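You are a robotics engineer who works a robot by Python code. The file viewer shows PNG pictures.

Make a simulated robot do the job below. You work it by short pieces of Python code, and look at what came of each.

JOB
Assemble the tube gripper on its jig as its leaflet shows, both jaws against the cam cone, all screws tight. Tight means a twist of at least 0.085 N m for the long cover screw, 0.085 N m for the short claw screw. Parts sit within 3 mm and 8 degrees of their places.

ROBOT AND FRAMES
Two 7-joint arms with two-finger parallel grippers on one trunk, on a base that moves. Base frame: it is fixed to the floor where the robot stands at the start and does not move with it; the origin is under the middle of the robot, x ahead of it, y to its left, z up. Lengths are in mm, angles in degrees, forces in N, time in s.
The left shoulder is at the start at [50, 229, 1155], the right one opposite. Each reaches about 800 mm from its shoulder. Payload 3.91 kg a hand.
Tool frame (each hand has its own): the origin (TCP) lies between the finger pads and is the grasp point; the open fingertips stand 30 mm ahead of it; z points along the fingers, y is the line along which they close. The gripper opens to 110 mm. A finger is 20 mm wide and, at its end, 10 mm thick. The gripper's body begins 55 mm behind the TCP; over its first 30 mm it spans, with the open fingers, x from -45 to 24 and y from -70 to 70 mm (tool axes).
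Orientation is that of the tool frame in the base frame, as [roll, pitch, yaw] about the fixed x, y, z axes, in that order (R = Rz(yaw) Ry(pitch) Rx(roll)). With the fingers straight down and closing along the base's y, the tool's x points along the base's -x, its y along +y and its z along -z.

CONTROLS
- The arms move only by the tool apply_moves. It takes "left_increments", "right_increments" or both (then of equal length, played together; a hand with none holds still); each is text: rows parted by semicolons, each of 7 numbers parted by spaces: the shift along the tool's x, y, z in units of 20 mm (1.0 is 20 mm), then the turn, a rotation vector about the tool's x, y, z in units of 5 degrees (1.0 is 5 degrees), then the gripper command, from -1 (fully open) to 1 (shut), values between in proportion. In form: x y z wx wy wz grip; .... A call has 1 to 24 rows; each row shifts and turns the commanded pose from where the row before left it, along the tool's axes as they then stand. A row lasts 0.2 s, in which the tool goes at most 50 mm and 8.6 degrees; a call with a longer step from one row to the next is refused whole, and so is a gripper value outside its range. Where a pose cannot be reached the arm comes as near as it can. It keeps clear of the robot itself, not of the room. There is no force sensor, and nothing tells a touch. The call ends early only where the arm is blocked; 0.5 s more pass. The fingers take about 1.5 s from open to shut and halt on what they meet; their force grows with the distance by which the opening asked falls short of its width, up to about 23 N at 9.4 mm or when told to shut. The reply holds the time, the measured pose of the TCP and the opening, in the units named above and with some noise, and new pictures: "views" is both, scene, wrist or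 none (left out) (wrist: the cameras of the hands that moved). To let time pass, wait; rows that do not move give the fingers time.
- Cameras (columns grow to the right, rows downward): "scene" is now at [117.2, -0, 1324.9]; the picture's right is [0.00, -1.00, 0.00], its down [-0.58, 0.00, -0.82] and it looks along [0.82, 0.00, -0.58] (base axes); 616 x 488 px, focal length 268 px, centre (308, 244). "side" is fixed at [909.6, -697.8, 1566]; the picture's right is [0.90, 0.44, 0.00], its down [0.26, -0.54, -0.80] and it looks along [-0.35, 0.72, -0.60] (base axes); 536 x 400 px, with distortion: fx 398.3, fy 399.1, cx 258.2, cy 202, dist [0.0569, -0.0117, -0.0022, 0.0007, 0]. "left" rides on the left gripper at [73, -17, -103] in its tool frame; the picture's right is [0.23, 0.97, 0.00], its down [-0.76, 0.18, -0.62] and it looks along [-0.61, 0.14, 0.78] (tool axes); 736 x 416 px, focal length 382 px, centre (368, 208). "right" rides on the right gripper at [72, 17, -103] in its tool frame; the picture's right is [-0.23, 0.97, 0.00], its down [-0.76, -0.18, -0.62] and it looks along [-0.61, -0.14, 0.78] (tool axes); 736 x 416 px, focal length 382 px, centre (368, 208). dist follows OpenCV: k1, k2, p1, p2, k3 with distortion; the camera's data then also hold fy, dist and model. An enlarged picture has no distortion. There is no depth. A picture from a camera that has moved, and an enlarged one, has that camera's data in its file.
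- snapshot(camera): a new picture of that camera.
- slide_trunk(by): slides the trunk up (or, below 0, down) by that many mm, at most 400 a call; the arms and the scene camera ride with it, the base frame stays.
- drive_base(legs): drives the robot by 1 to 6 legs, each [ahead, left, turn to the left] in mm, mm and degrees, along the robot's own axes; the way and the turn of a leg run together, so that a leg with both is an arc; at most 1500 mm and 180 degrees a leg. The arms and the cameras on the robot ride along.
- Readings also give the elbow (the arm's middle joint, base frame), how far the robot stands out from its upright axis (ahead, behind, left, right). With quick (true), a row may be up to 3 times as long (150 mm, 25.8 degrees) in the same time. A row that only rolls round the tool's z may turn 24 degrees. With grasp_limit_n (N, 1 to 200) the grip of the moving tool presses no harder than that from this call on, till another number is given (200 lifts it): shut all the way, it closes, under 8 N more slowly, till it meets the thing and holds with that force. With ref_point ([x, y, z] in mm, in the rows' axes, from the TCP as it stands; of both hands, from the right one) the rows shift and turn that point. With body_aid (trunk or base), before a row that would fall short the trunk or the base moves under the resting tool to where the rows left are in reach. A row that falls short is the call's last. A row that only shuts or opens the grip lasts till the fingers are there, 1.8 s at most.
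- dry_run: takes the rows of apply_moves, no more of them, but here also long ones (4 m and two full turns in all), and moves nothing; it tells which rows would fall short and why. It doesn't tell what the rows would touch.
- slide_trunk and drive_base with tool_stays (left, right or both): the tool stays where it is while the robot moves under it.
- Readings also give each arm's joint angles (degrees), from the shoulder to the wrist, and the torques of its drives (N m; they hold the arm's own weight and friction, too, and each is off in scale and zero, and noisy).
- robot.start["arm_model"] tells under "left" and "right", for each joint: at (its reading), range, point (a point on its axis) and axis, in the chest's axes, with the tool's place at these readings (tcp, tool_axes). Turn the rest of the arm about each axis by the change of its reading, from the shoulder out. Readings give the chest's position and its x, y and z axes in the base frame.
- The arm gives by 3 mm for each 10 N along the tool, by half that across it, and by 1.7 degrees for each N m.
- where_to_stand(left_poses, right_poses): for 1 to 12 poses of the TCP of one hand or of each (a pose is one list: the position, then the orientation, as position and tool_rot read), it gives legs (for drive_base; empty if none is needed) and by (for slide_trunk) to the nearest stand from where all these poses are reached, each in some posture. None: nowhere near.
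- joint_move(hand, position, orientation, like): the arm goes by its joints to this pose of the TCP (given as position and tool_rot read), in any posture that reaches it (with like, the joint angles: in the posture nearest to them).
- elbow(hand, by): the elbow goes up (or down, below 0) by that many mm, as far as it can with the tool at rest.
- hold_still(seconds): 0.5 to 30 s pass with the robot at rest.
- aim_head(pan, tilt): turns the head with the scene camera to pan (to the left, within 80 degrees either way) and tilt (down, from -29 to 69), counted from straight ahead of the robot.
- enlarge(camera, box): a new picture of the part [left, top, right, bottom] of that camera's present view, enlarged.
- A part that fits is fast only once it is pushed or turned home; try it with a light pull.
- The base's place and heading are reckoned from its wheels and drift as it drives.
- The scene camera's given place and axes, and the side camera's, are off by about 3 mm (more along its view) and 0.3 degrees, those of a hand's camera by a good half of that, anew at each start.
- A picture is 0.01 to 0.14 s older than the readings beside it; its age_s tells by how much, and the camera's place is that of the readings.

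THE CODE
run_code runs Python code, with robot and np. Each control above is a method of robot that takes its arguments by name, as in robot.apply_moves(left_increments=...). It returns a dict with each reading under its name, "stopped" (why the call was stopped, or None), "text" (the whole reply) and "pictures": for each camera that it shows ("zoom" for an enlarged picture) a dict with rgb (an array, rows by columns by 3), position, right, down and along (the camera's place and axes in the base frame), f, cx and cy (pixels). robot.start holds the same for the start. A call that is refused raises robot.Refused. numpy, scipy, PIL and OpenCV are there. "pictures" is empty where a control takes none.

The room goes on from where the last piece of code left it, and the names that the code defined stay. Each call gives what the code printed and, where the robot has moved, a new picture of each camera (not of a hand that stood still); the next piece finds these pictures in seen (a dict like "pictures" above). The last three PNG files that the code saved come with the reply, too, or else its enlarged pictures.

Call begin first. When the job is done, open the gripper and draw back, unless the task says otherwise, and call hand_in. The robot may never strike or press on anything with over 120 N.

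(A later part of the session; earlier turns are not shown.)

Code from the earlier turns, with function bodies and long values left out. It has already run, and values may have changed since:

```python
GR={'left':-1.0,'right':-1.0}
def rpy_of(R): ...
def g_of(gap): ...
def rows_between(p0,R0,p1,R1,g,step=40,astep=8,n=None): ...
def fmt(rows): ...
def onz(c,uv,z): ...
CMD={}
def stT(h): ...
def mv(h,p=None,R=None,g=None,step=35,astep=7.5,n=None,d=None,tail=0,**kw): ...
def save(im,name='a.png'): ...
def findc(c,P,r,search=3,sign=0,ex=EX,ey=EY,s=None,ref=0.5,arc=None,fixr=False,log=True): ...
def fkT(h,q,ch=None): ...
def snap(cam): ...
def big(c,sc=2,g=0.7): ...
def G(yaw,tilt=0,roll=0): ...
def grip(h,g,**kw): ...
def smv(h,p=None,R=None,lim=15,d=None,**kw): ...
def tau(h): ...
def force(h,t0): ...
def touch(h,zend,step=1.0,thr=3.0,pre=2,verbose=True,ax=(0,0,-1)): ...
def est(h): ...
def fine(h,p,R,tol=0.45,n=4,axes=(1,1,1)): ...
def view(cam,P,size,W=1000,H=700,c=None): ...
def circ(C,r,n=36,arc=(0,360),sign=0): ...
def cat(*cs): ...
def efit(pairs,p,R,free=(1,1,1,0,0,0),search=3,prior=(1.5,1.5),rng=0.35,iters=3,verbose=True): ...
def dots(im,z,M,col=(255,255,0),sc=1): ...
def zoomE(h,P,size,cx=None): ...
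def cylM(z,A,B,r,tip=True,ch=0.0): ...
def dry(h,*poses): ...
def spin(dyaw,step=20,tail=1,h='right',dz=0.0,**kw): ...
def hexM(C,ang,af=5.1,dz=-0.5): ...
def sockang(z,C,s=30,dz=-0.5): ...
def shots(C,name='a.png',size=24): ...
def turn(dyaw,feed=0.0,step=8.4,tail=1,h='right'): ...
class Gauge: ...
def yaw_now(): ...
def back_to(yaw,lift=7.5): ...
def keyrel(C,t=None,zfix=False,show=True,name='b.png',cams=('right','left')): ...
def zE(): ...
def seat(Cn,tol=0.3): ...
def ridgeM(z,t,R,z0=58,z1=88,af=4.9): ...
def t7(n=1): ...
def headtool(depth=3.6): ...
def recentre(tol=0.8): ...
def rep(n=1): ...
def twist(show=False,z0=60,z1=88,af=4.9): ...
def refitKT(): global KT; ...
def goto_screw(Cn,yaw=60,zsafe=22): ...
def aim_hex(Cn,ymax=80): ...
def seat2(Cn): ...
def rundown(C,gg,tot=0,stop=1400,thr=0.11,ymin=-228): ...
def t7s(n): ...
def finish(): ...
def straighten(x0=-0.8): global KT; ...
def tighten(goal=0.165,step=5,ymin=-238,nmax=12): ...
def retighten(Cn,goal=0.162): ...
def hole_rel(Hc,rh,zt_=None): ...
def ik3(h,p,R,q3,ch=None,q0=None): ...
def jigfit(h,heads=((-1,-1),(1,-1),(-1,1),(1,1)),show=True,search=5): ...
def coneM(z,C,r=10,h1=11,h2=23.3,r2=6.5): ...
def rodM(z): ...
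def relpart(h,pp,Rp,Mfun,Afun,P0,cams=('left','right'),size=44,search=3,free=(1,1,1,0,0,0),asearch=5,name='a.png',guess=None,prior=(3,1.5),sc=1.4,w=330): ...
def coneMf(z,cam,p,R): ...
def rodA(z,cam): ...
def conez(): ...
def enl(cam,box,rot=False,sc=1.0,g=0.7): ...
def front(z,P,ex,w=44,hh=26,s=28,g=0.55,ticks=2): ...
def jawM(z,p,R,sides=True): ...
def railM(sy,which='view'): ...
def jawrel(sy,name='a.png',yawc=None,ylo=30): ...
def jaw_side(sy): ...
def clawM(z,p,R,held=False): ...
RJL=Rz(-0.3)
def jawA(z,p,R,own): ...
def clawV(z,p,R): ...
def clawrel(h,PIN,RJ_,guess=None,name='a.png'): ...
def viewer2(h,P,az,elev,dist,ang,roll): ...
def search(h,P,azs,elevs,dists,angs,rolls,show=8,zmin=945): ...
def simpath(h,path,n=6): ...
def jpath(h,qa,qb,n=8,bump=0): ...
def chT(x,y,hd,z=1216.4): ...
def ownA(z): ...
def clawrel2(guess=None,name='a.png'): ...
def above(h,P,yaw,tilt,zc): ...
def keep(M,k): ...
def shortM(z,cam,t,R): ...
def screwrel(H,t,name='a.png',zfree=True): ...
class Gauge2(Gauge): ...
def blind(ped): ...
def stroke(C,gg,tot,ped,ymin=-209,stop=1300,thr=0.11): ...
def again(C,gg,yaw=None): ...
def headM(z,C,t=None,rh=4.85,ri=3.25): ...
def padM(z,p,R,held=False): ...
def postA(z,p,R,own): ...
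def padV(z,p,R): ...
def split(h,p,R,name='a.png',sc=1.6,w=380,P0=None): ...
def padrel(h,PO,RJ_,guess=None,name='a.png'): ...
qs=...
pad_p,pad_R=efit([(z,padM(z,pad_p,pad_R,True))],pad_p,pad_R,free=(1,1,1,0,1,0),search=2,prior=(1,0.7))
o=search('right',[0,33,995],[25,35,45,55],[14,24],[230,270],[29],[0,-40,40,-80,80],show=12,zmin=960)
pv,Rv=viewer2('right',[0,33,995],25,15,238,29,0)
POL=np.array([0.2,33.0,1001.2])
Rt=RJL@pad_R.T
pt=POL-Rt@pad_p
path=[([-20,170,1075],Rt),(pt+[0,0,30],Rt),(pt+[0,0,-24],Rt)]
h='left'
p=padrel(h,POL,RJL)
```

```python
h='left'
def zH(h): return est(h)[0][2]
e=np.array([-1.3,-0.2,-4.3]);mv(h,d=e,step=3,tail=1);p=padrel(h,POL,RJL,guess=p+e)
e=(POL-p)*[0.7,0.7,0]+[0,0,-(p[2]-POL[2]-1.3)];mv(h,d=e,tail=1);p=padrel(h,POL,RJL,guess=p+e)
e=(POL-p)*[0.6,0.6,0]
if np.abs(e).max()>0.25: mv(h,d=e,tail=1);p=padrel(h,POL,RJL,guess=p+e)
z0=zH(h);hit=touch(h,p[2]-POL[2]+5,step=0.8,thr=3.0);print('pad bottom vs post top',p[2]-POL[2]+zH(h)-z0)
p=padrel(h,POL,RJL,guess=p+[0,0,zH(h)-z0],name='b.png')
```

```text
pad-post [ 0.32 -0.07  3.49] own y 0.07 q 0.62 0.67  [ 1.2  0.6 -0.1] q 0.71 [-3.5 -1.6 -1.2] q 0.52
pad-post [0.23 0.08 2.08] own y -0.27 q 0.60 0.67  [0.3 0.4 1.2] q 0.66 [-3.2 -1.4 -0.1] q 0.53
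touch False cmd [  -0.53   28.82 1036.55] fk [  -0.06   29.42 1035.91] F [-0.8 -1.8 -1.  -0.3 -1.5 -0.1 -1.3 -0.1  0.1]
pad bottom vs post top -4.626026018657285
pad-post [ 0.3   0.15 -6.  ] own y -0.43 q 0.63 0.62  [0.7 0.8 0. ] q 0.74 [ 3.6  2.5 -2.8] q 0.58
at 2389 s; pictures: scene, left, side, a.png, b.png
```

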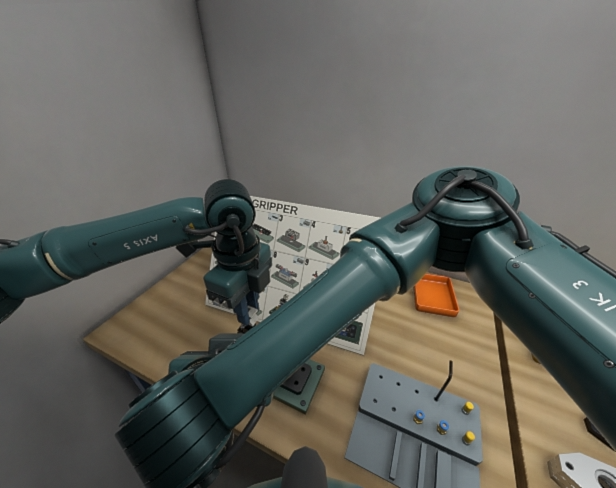

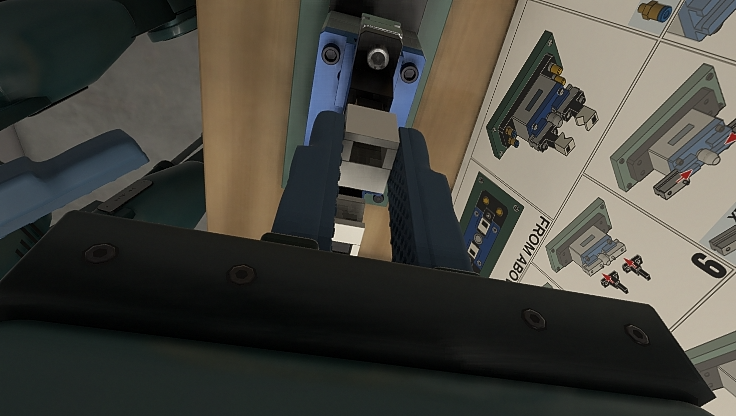

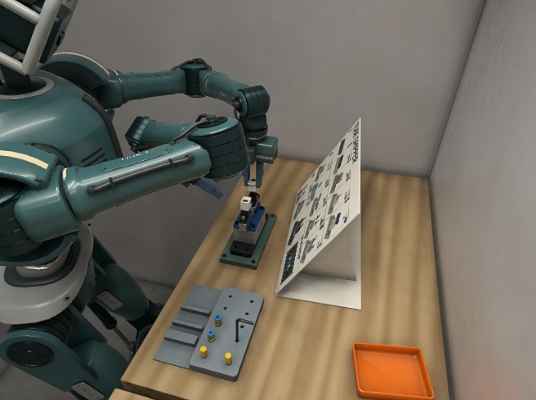

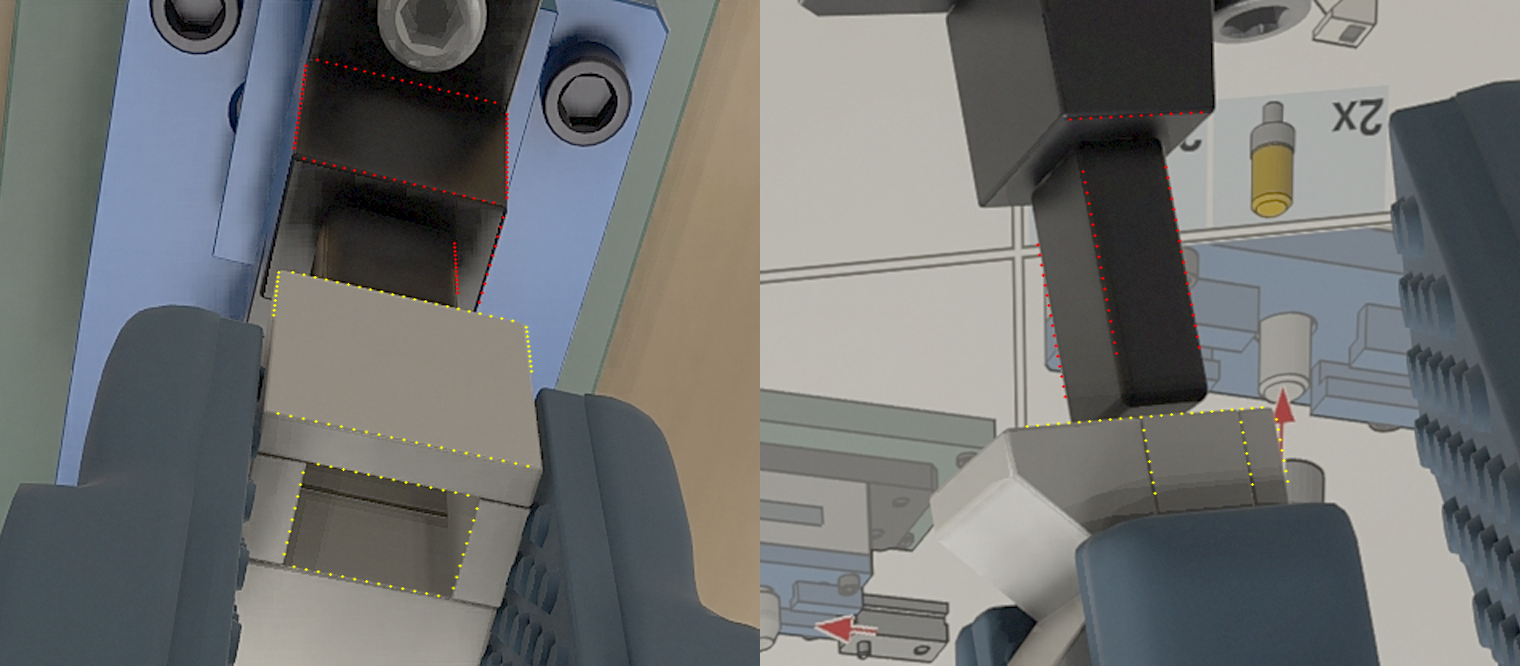

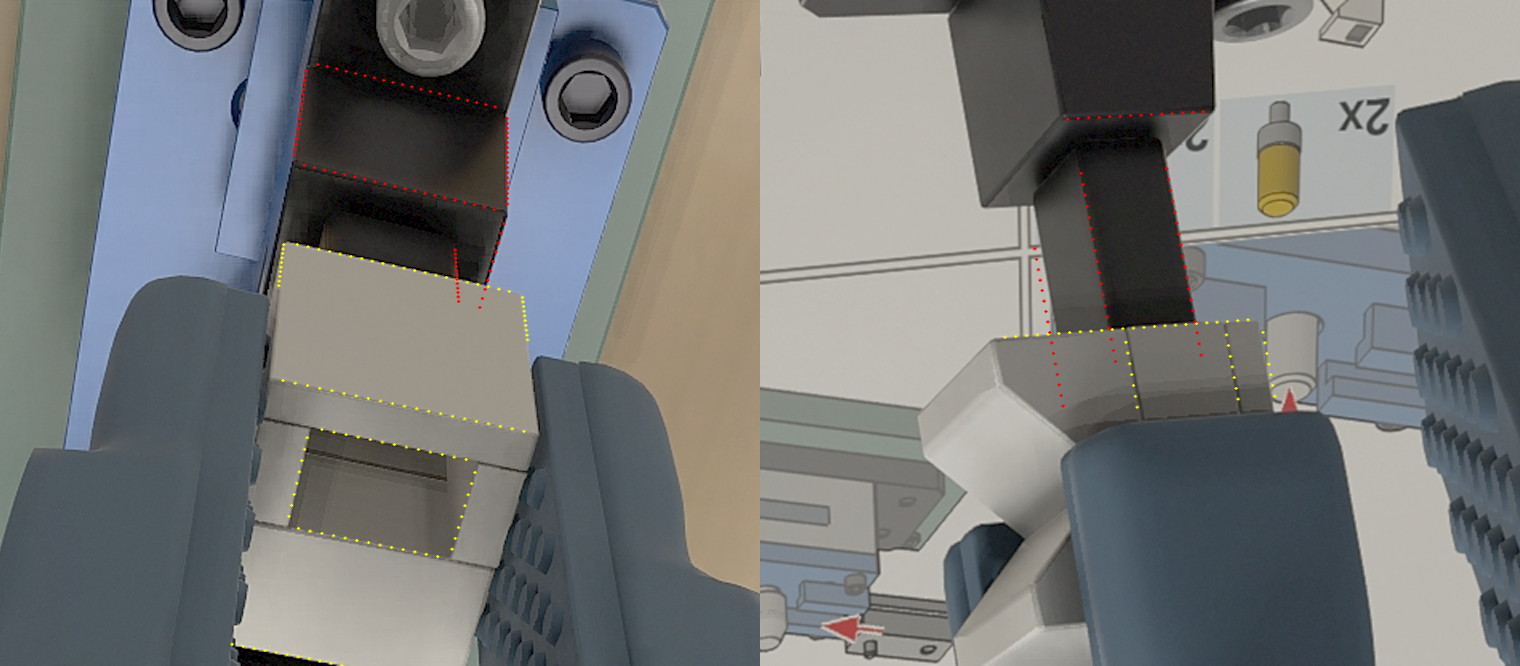

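```python
h='left'
def home(h,d0,travel,coarse=8,F=9.5,pull=5,nup=11):
    z0=zH(h);t0=np.mean([tau(h) for i in range(1)],0);out=[]
    for i in range(travel):
        mv(h,d=[0,0,-1.5 if i<coarse else -0.8]);f=force(h,t0);out.append((round(d0+zH(h)-z0,1),round(f[2],1)))
        if f[2]>F: break
    print('down',out,np.round(f,1));out=[]
    if f[2]<=F: return t0
    for i in range(nup):
        mv(h,d=[0,0,0.8]);f=force(h,t0);out.append((round(d0+zH(h)-z0,1),round(f[2],1)))
        if f[2]<-pull: break
    print('up',out);return t0
np.set_printoptions(legacy='1.25')
t0=home(h,-5.5,26,coarse=8)
save(big(view('right',[0,33,985],50,1100,700),1,0.55))
```

```text
down [(-7.0, -0.6), (-7.9, -0.3), (-10.0, -0.4), (-10.9, 0.8), (-12.7, -0.1), (-14.1, -0.9), (-16.7, -0.7), (-17.1, -0.5), (-17.1, -1.2), (-18.7, -0.1), (-19.8, -0.5), (-21.3, -0.8), (-21.3, -1.8), (-22.1, -0.6), (-22.8, -0.5), (-23.1, 1.3), (-23.0, 4.5), (-23.0, 3.2), (-23.0, 6.2), (-23.0, 8.7), (-23.0, 8.0), (-23.1, 8.8), (-23.1, 13.2)] [-1.9  1.1 13.2]
up [(-23.1, 11.0), (-23.1, 8.3), (-23.1, 5.9), (-23.1, 3.3), (-22.9, 1.6), (-22.9, -0.5), (-23.0, -2.1), (-23.4, -3.9), (-23.6, -4.4), (-23.2, -6.6)]
at 2403 s; pictures: scene, left, side, a.png
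```

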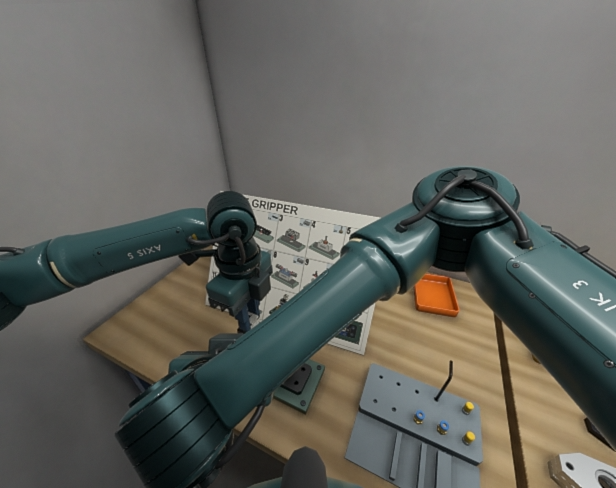

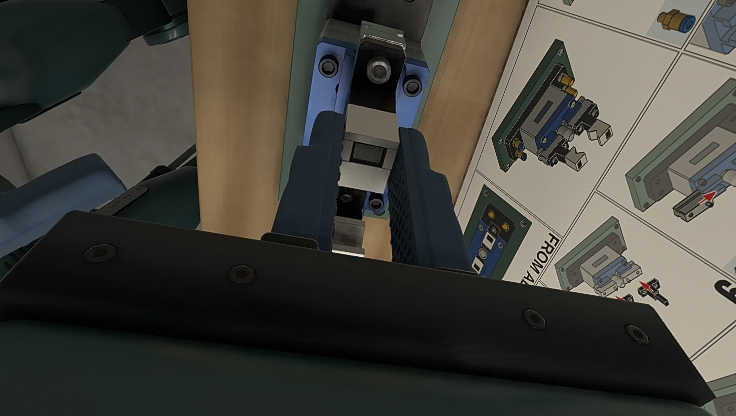

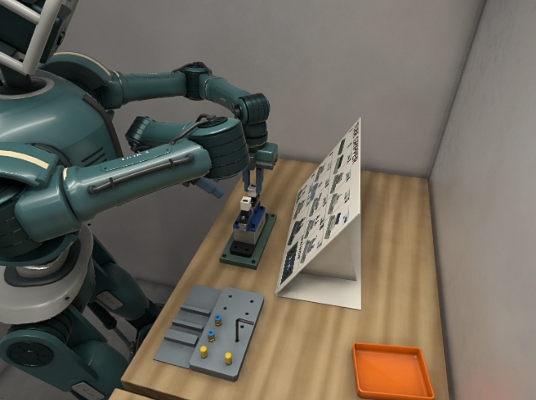

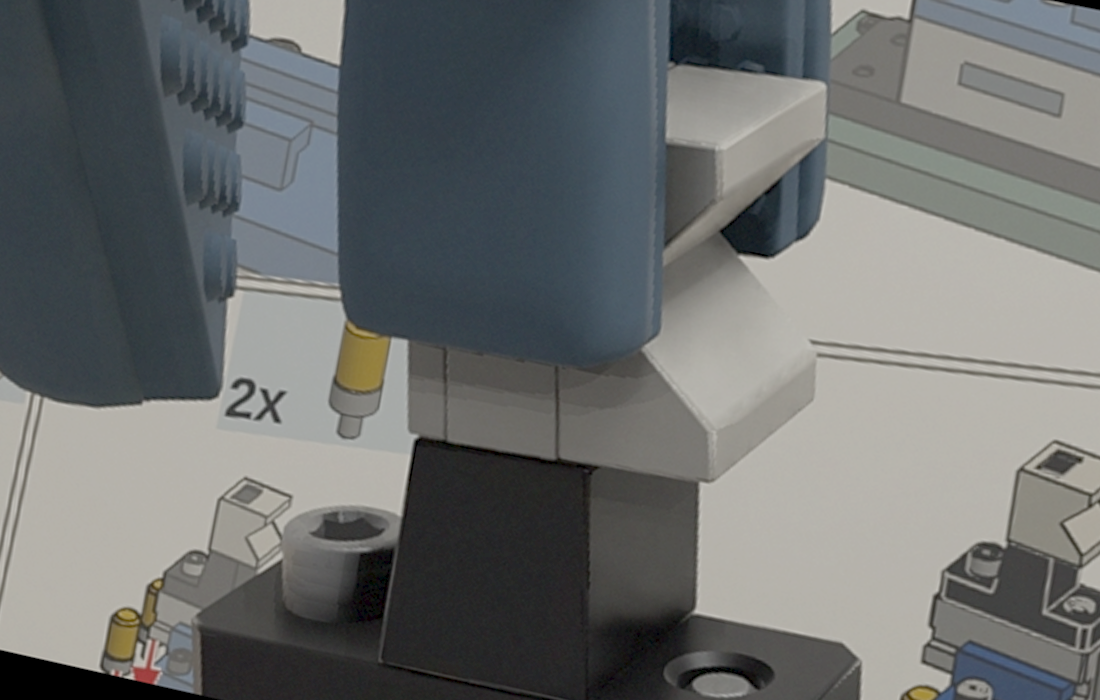

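```python
h='left'
mv(h,d=[0,0,-3.8],step=1.3);print(force(h,t0));mv(h,d=[0,0,1.0])
grip(h,g_of(34));mv(h,d=[0,0,25],step=10);smv(h,d=[0,10,35],step=20)
save(big(view('right',[0,5,975],90,1100,700),1,0.55))
smv('right',[-25,-160,1070],G(30,25),step=20);smv('right',[10,-280,1040],G(0,10),step=25)
smv(h,[-70,150,1085],G(190),step=30)
LP25=[fkT(h,np.array(q,float))[:2] for q in qs]
smv(h,*LP25[0],step=30)
simpath(h,LP25[1:]);r=dry(h,*LP25[1:])
```

```text
[-0.21  1.09  4.39]
gap 33.5 
left p [  -1.07   40.25 1076.6 ] err [-0.53  1.43 -1.15] rerr [ 0.1  -0.15 -0.04] gap 33.5 j [ 86  34 -77 104 -91 101 134] elb [-221.  230. 1210.] t 2407.4 
right p [ -24.59 -156.24 1070.8 ] err [0.41 3.76 0.8 ] rerr [0.   0.   0.35] gap 59.8 j [ 101   26  -94  136 -106   90  -75] elb [  99. -427. 1272.] t 2409.4 
right p [   8.89 -277.87 1038.  ] err [-1.11  2.13 -2.  ] rerr [0.1  0.2  0.17] gap 59.8 j [ 96  52 -94 141 -96  91 -67] elb [  75. -565. 1237.] t 2411.2 
left p [ -71.26  150.67 1084.  ] err [-1.26  0.67 -1.  ] rerr [ 0.03 -0.2  -0.15] gap 33.5 j [ 87  56 -75 111 -88 102  40] elb [-335.  282. 1212.] t 2413.8 
left p [-154.8   161.36 1081.3 ] err [ 0.49  1.25 -1.32] rerr [-0.06 -0.25 -0.19] gap 33.5 j [ 83  73 -71 127 -86 100 -31] elb [-426.  285. 1212.] t 2416.2 
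[ -98.  144. 1095.] [ 78.  80. -69. 129. -87.  69. -32.] 0.0 {'leaf': (241, 'fing'), 'wallL': (96, 'upper'), 'wallB': (526, 'fing'), 'other': (319, 'cam/body')} 1049 elb [-464.  281. 1214.]
[ -45.  112. 1121.] [ 71.  82. -70. 131. -91.  35. -34.] 0.0 {'leaf': (213, 'fing'), 'wallL': (102, 'upper'), 'wallB': (470, 'fing'), 'other': (302, 'fing/body')} 1056 elb [-475.  278. 1209.]
[ -31.   99. 1137.] [ 66.  83. -73. 132. -95.  12. -36.] 0.0 {'leaf': (212, 'fing'), 'wallL': (105, 'upper'), 'wallB': (457, 'fing'), 'other': (285, 'fing/body')} 1080 elb [-481.  276. 1204.]
[ -37.   93. 1156.] [ 67.  84. -83. 133. -99. -13. -36.] 0.2 {'leaf': (217, 'fing'), 'wallL': (106, 'upper'), 'wallB': (459, 'fing'), 'other': (278, 'fing/body')} 1095 elb [-486.  275. 1204.]
[ -63.   91. 1146.] [  60.   85.  -88.  134. -103.  -33.  -37.] 0.0 {'leaf': (237, 'fing'), 'wallL': (108, 'upper'), 'wallB': (471, 'fing'), 'other': (276, 'fing/body')} 1052 elb [-493.  272. 1199.]
[-114.   80. 1092.] [  49.   84.  -98.  134. -108.  -53.  -38.] 0.0 {'leaf': (257, 'fing'), 'wallL': (110, 'upper'), 'wallB': (503, 'fing'), 'other': (274, 'fing/body')} 982 elb [-499.  270. 1187.]
[-142.   70. 1016.] [  39.   79. -104.  131. -104.  -61.  -42.] 0.0 {'leaf': (258, 'fing'), 'wallL': (112, 'upper'), 'wallB': (550, 'fing'), 'other': (276, 'fing/body')} 926 elb [-488.  268. 1160.]
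every row is in reach
at 2416 s; pictures: scene, right, left, side, a.png
```

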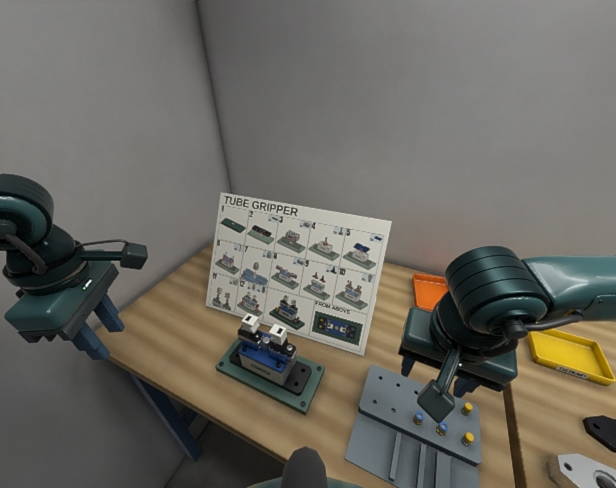

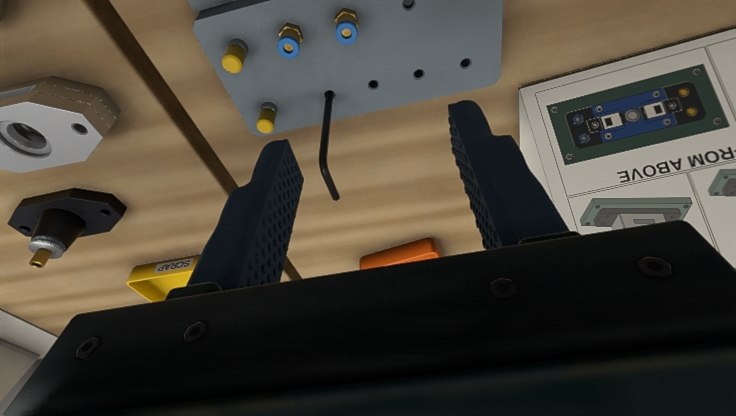

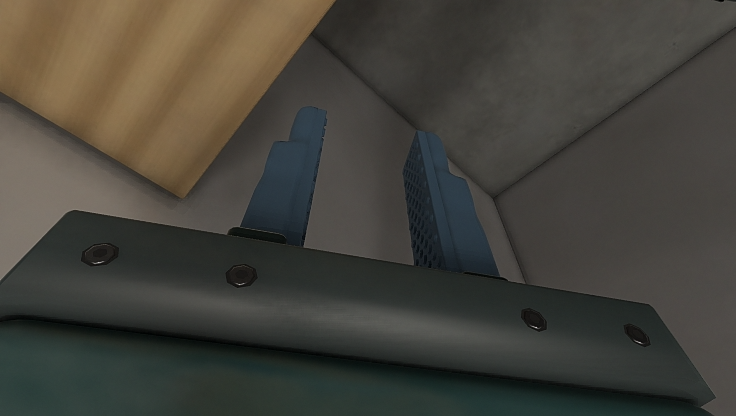

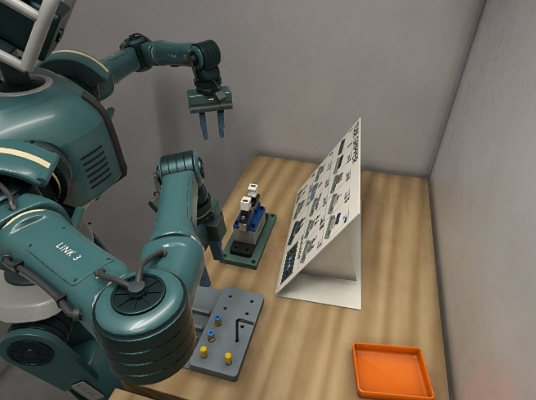

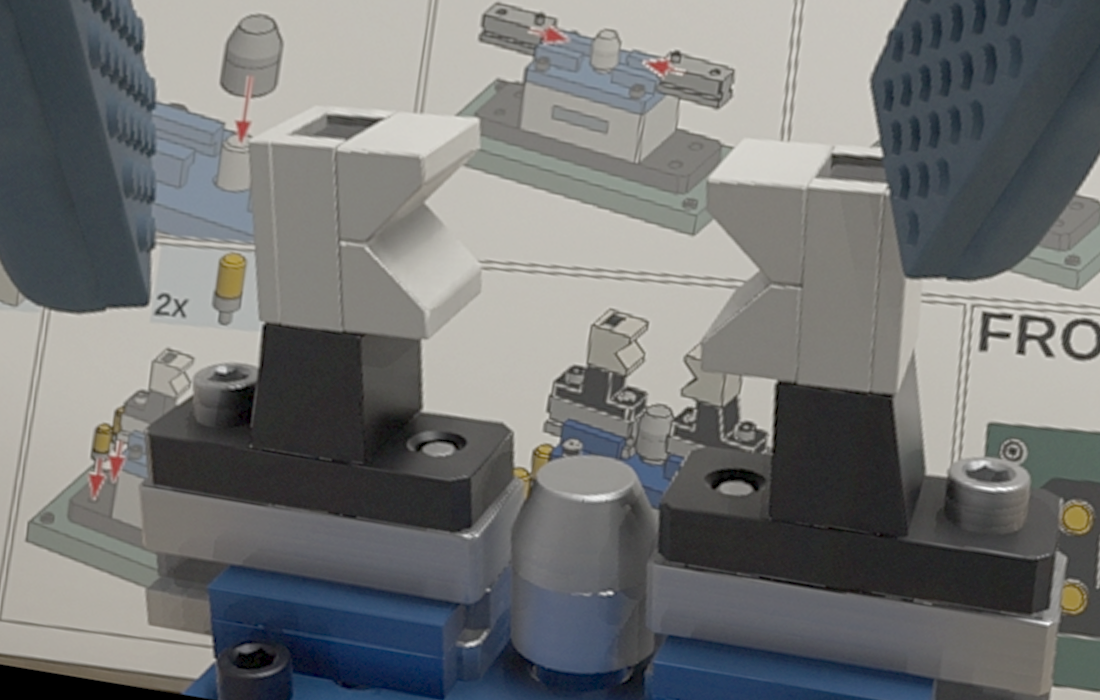

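```python
h='left'
for p,R in LP25[1:]: mv(h,p,R,step=25,astep=6)
stT(h);grip(h,g_of(90))
c=snap('scene');print(onz(c,(84,341),850),onz(c,(260,446),850))
for az,el,ds in [(-12,20,250),(-18,20,250),(-12,26,250),(-16,24,240),(-8,22,240)]:
    pv,Rv=viewer2(h,[0,-70,888],az,el,ds,27,180);print(az,el,ds);simpath(h,[(pv,Rv)]);r=dry(h,([-130,-10,980],Rv),(pv,Rv))
```

```text
left p [-140.81   71.13 1015.1 ] err [ 0.86  0.99 -1.31] rerr [ 0.1  -0.07 -0.02] gap 33.5 j [ -40   17   10  131  -47   32 -116] elb [-599.  -14.  983.] t 2425.6 
gap 89.9 
[-120.38  429.01  850.  ] [-119.97  -54.6   850.  ]
-12 20 250
[-124.  -61.  914.] [ -43.    4.  -10.  119.  -57.   33. -129.] 0.0 {'leaf': (193, 'fing'), 'wallL': (312, 'wrist'), 'wallB': (548, 'fing'), 'other': (183, 'fing/fing')} 845 elb [-588.  -88.  981.]
every row is in reach
-18 20 250
[-122.  -48.  914.] [ -39.   11.  -10.  119.  -56.   34. -123.] 0.0 {'leaf': (187, 'fing'), 'wallL': (306, 'wrist'), 'wallB': (542, 'fing'), 'other': (193, 'fing/fing')} 845 elb [-586.  -46.  972.]
every row is in reach
-12 26 250
[-121.  -62.  927.] [ -42.   13.  -16.  126.  -64.   18. -119.] 0.0 {'leaf': (193, 'fing'), 'wallL': (312, 'wrist'), 'wallB': (545, 'fing'), 'other': (175, 'fing/fing')} 877 elb [-601.  -42.  983.]
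every row is in reach
-16 24 240
[-112.  -56.  918.] [ -38.   14.  -14.  122.  -61.   24. -118.] 0.0 {'leaf': (180, 'fing'), 'wallL': (309, 'wrist'), 'wallB': (533, 'fing'), 'other': (179, 'fing/fing')} 863 elb [-587.  -31.  972.]
every row is in reach
-8 22 240
[-114.  -71.  914.] [ -44.    1.  -13.  120.  -59.   27. -131.] 0.0 {'leaf': (187, 'fing'), 'wallL': (315, 'wrist'), 'wallB': (541, 'fing'), 'other': (169, 'fing/fing')} 852 elb [-583. -107.  983.]
left hand would fall short: row 2 (row 2: the arm would meet the robot's body; short by 31.0 mm and 0.0 degrees; no clear posture reaches the last pose from here; it does with the base -100.0 mm ahead and 0.0 to the left; it does with the tool turned by [1.0, -11.0, -11.0] degrees about the base axes; with body_aid the robot looks for a place from which the rows are in reach)
at 2427 s; pictures: scene, left, side
```

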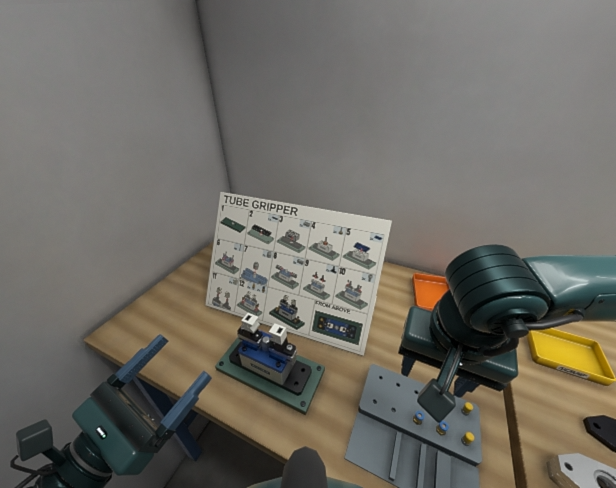

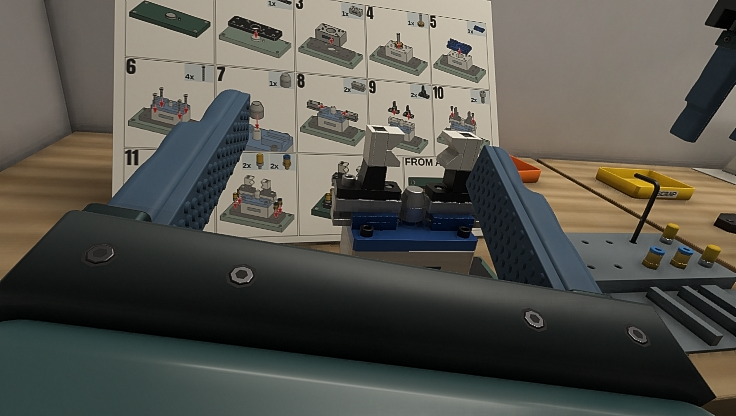

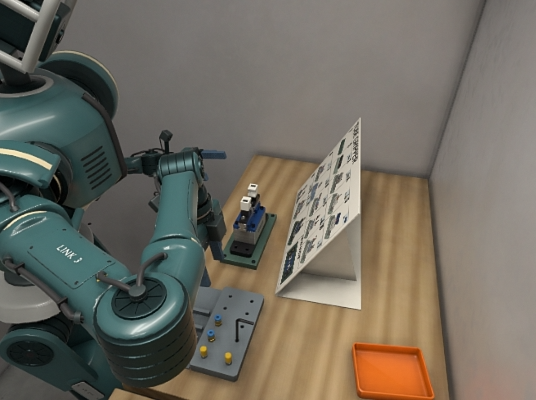

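```python
h='left'
pv,Rv=viewer2(h,[0,-70,888],-15,23,245,27,180)
r=dry(h,([-130,-10,980],Rv),(pv,Rv))
if r['text'].startswith('every'):
    smv(h,[-130,-10,980],Rv,step=20);smv(h,pv,Rv,step=15)
h='right'
grip(h,g_of(22))
R=G(0,14);PF=np.array([22,-289,892.])
path=[(PF+[0,0,50]-R@[0,0,30],R),(PF+[0,0,-10]-R@[0,0,30],R),(np.array([22,-327,882.])-R@[0,0,30],R),([10,-200,1000],G(90,14)),(np.array([15,-73,890.])-G(90,14)@[0,0,30],G(90,14)),(np.array([-15,-73,890.])-G(90,14)@[0,0,30],G(90,14))]
simpath(h,path);r=dry(h,*path)
smv(h,*path[0],step=20)
a=big(zoomE(h,[22,-300,880],70),1.4,0.7);b=big(view('left',[0,-70,885],60,1030,560),1,0.55)
save(np.vstack([a,b]))
```

```text
every row is in reach
left p [-129.8   -10.06  978.4 ] err [ 0.2  -0.06 -1.6 ] rerr [ 0.08 -0.23  0.15] gap 89.9 j [ -41   24   -8  133  -59   19 -109] elb [-613.   19.  993.] t 2428.4 
left p [-117.17  -54.66  916.4 ] err [ 0.27  1.57 -1.99] rerr [ 0.11 -0.23  0.25] gap 89.9 j [ -40   12  -13  121  -58   26 -123] elb [-592.  -41.  974.] t 2430.2 
gap 21.9 
[  15. -289.  971.] [  86.   53. -103.  141. -117.   88.  -64.] 0.0 {'leaf': (154, 'fing'), 'wallL': (661, 'body'), 'wallB': (336, 'upper'), 'other': (177, 'body/fing')} 939 elb [  74. -567. 1202.]
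[  15. -289.  911.] [  78.   51. -109.  137. -129.   83.  -63.] 0.0 {'leaf': (133, 'fing'), 'wallL': (669, 'body'), 'wallB': (338, 'upper'), 'other': (150, 'body/fing')} 879 elb [  74. -560. 1172.]
[  15. -327.  911.] [  79.   60. -111.  141. -132.   81.  -67.] 0.0 {'leaf': (138, 'fing'), 'wallL': (675, 'body'), 'wallB': (341, 'upper'), 'other': (155, 'body/fing')} 879 elb [  52. -604. 1179.]
[  10 -200 1000] [  95.   46. -104.  130.  -98.   67. -159.] 0.0 {'leaf': (127, 'fing'), 'wallL': (608, 'back'), 'wallB': (324, 'upper'), 'other': (125, 'fing/fing')} 894 elb [  88. -531. 1237.]
[ 15. -80. 919.] [  85.   22. -106.  106. -105.   61. -157.] 0.0 {'leaf': (76, 'fing'), 'wallL': (488, 'back'), 'wallB': (309, 'upper'), 'other': (77, 'body/fing')} 887 elb [  99. -402. 1188.]
[-15. -80. 919.] [  85.   20. -106.  110. -108.   62. -151.] 0.0 {'leaf': (80, 'fing'), 'wallL': (488, 'back'), 'wallB': (313, 'upper'), 'other': (56, 'body/fing')} 887 elb [  98. -392. 1186.]
every row is in reach
right p [  14.29 -287.59  970.1 ] err [-0.45  1.41 -1.01] rerr [0.19 0.1  0.3 ] gap 21.9 j [  85   53 -102  141 -117   88  -64] elb [  74. -566. 1202.] t 2433.0
at 2433 s; pictures: scene, right, left, side, a.png
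```

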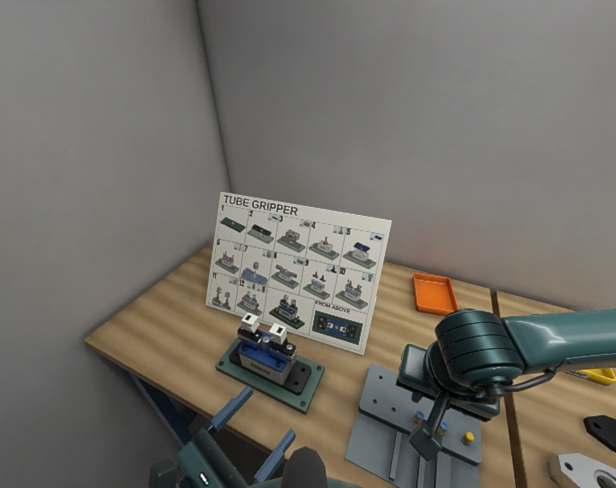

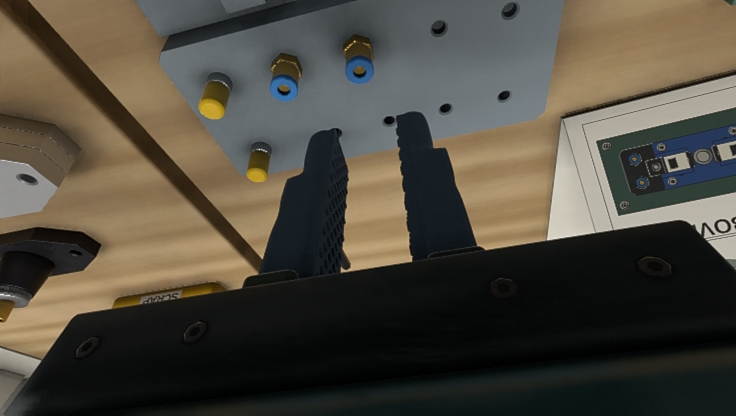

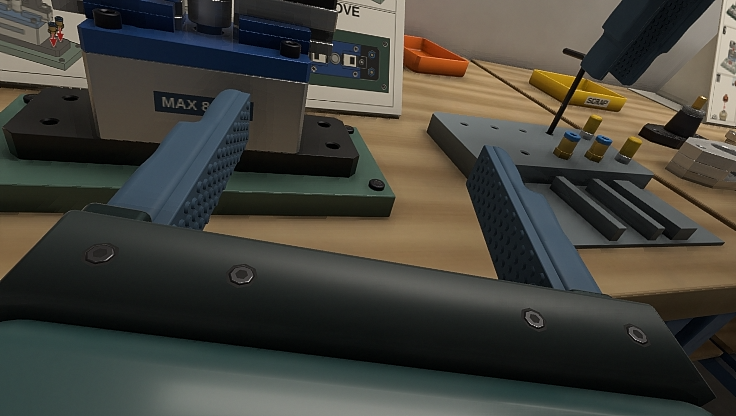

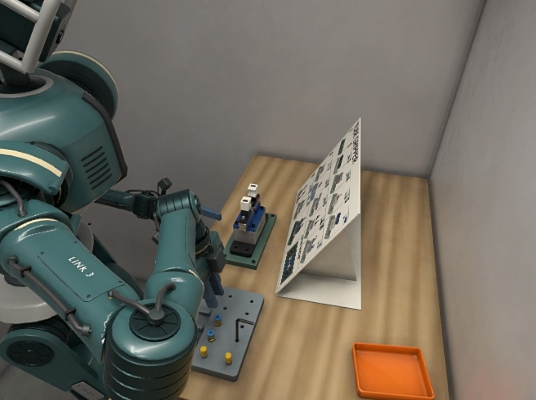

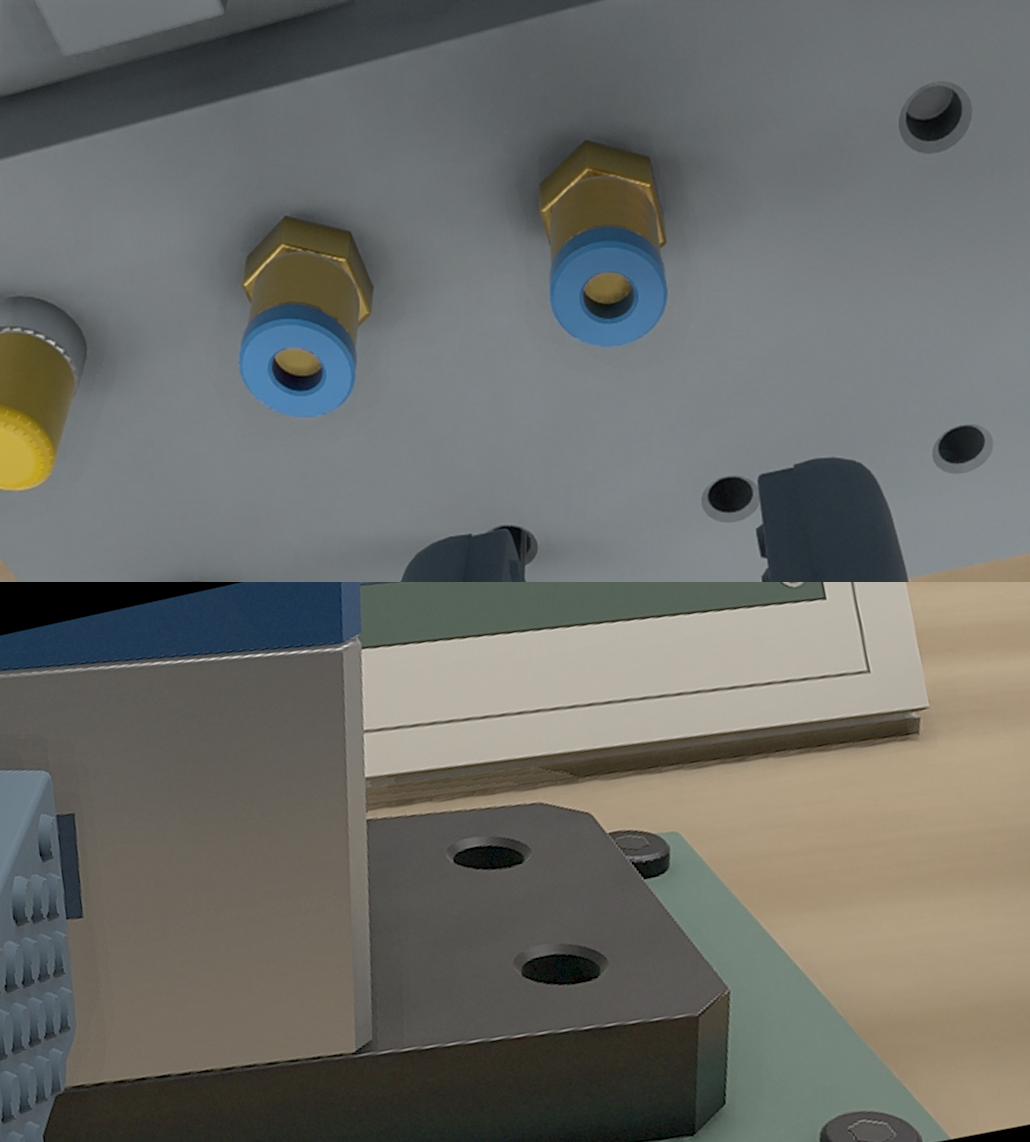

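```python
h='right'
zr=zoomE(h,[22,-289,882],40);zl=zoomE('left',[22,-300,882],50)
for zz in (888,891,894):
    C,r_,q_=findc(zr,[22+(891-zz)*0.6,-289,zz],3.0,search=4,sign=-1);C2,r2,q2=findc(zr,C,6.5,search=1,sign=0,arc=(-100,100));print(zz,C,round(r_,2),round(q_,2),C2,round(r2,2),round(q2,2))
v=np.array([22,-289,0])-zl['position']*[1,1,0];v/=np.linalg.norm(v);ex=np.array([v[1],-v[0],0])
a=front(zl,np.array([22,-289,882.]),ex,w=50,hh=36,s=20,g=0.7,ticks=2)
save(a)
```

```text
888 [  24.19 -289.29  888.  ] 3.01 0.77 [  24.06 -289.31  888.  ] 6.87 0.9
891 [  22.29 -288.96  891.  ] 2.95 0.74 [  22.18 -288.99  891.  ] 6.75 0.9
894 [  20.4  -288.64  894.  ] 2.9 0.73 [  20.29 -288.65  894.  ] 6.62 0.9
at 2433 s; pictures: a.png
```

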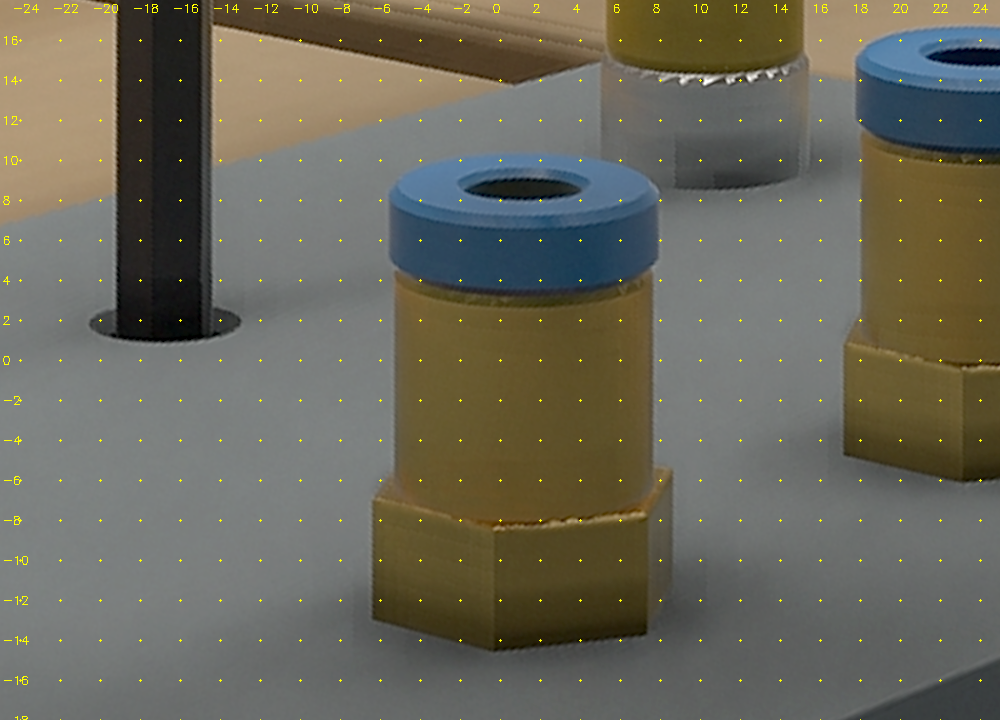

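```python
h='right'
def fitM(z,T):
    "top of a push-in fitting standing upright, T: centre of its top"
    v=z['position']-T;az=np.degrees(np.arctan2(v[1],v[0]))
    return cat(circ(T,2.95,30),circ(T+[0,0,-0.4],6.7,36,arc=(az+85,az+275)),cylM(z,T+[0,0,-0.8],T+[0,0,-4],6.72,tip=True))
def hoverpick(h,T,R,Mf,off=2,depth=11,z1=40):
    pg=T+[0,0,-depth]-R@[-off,0,30]
    smv(h,pg+[0,0,z1],R,step=20);mv(h,d=[0,0,18-z1],step=8,tail=1);fine(h,pg+[0,0,16],R,tol=0.7,n=2)
    z=zoomE(h,T,36);M=Mf(z,T);T2,_=efit([(z,(M[0]-T,M[1]))],T,np.eye(3),free=(1,1,0,0,0,0),search=3,prior=(4,1))
    im=big(z,1.4,0.7);dots(im,z,Mf(z,T2),sc=1.4);save(im);return T2
R=G(-90,16);TF=np.array([22.0,-289.0,891.4])
path=[([22,-270,1000],G(-45,16)),(TF+[0,0,40]-R@[-2,0,30],R),(TF+[0,0,-11]-R@[-2,0,30],R),(TF+[0,-38,-11]-R@[-2,0,30],R)]
simpath(h,path)
smv(h,*path[0],step=20)
T2=hoverpick(h,TF,R,fitM,z1=50)
```

```text
[  22 -270 1000] [  87.   43.  -95.  132. -102.  101.  -20.] 0.0 {'leaf': (147, 'fing'), 'wallL': (597, 'cam'), 'wallB': (319, 'upper'), 'other': (160, 'cam/fing')} 944 elb [  93. -513. 1204.]
[  22. -279.  960.] [ 80.  43. -95. 124. -98. 100.  17.] 0.0 {'leaf': (134, 'body'), 'wallL': (582, 'cam'), 'wallB': (319, 'upper'), 'other': (157, 'cam/fing')} 928 elb [  89. -518. 1175.]
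[  22. -279.  909.] [  74.   42.  -99.  121. -106.   95.   16.] 0.0 {'leaf': (111, 'cam'), 'wallL': (586, 'cam'), 'wallB': (323, 'upper'), 'other': (145, 'cam/fing')} 877 elb [  86. -514. 1152.]
[  22. -317.  909.] [  74.   50. -100.  126. -108.   94.   14.] 0.0 {'leaf': (111, 'cam'), 'wallL': (592, 'cam'), 'wallB': (328, 'upper'), 'other': (147, 'cam/fing')} 877 elb [  74. -553. 1158.]
right p [  19.69 -268.08 1000.3 ] err [-2.31  1.92  0.3 ] rerr [ 0.07 -0.07  0.18] gap 21.9 j [  87   42  -95  132 -102  101  -20] elb [  92. -511. 1201.] t 2434.7 
right p [  20.47 -276.9   958.9 ] err [-1.53  1.91  0.21] rerr [ 0.1   0.1  -0.18] gap 21.9 j [ 78  43 -94 124 -99 100  17] elb [  87. -514. 1170.] t 2436.2 
fine right err [-0.03  0.43  0.02] [ 0.06  0.02 -0.01]
efit [  21.52 -290.98  891.4 ] [0. 0. 0.] q 0.75
at 2438 s; pictures: scene, right, side, a.png
```

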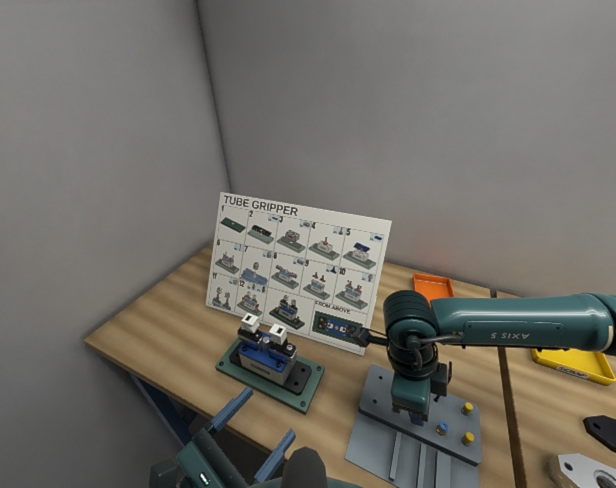

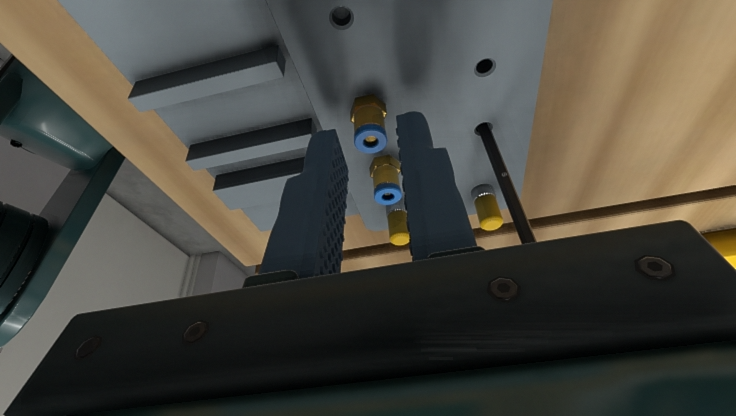

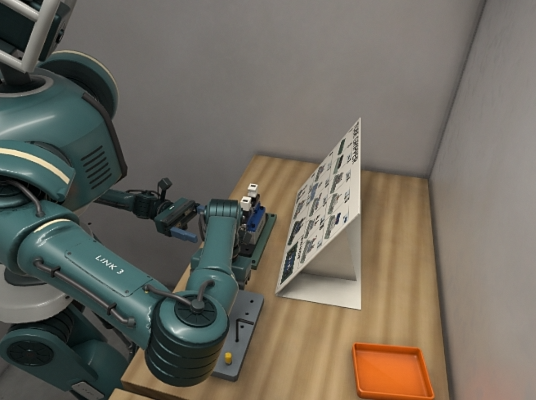

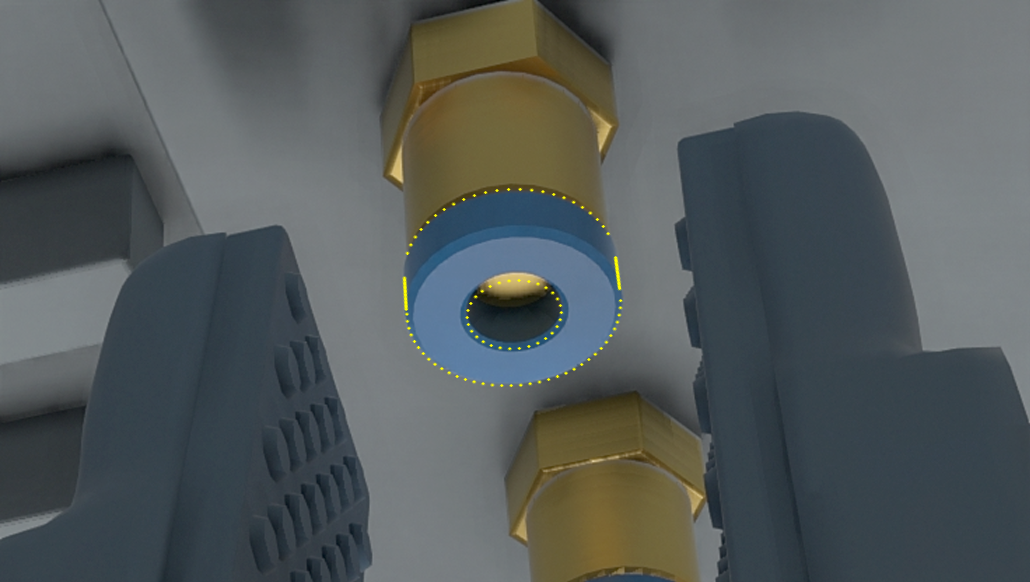

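```python
h='right'
def takeup(h,T,R,off=2,depth=11,lift=70):
    pg=T+[0,0,-depth]-R@[-off,0,30]
    mv(h,d=pg+[0,0,5]-est(h)[0],step=6,tail=1);mv(h,d=pg-est(h)[0],step=4,tail=1);print('at',est(h)[0]-pg)
    grip(h,1);pe,Re=est(h);t0=tau(h);F=[]
    for i in range(5): mv(h,d=[0,0,2.5]);F.append(round(force(h,t0)[2],1))
    print('pull',F);smv(h,d=[0,0,lift-12.5],step=15)
    return (T-pe)@Re,Re.T@np.array([0,0,1.])
TF=np.array([21.5,-290.3,891.8])
top_t,up_t=takeup(h,TF,R);print(top_t,up_t)
pe,Re=est(h);T=pe+Re@top_t
zl=zoomE('left',T+[0,0,-14],50);v=T*[1,1,0]-zl['position']*[1,1,0];v/=np.linalg.norm(v);ex=np.array([v[1],-v[0],0])
a=front(zl,T+[0,0,-14],ex,w=36,hh=36,s=19,g=0.7,ticks=2);b=big(zoomE(h,T+[0,0,-12],36),1.65,0.6)
save(np.hstack([a[:684],b[:684,250:950]]))
```

```text
at [ 0.28 -0.32  0.05]
gap 12.6 
pull [-1.8, -1.7, -1.1, -0.7, -1.8]
right p [  21.15 -279.73  979.9 ] err [-0.77  2.29  0.8 ] rerr [ 0.1   0.22 -0.01] gap 12.6 j [ 81  44 -93 125 -96 102  17] elb [  88. -521. 1185.] t 2444.9 
[-4.85 -0.42 19.83] [-0.27 -0.   -0.96]
at 2445 s; pictures: scene, right, side, a.png
```

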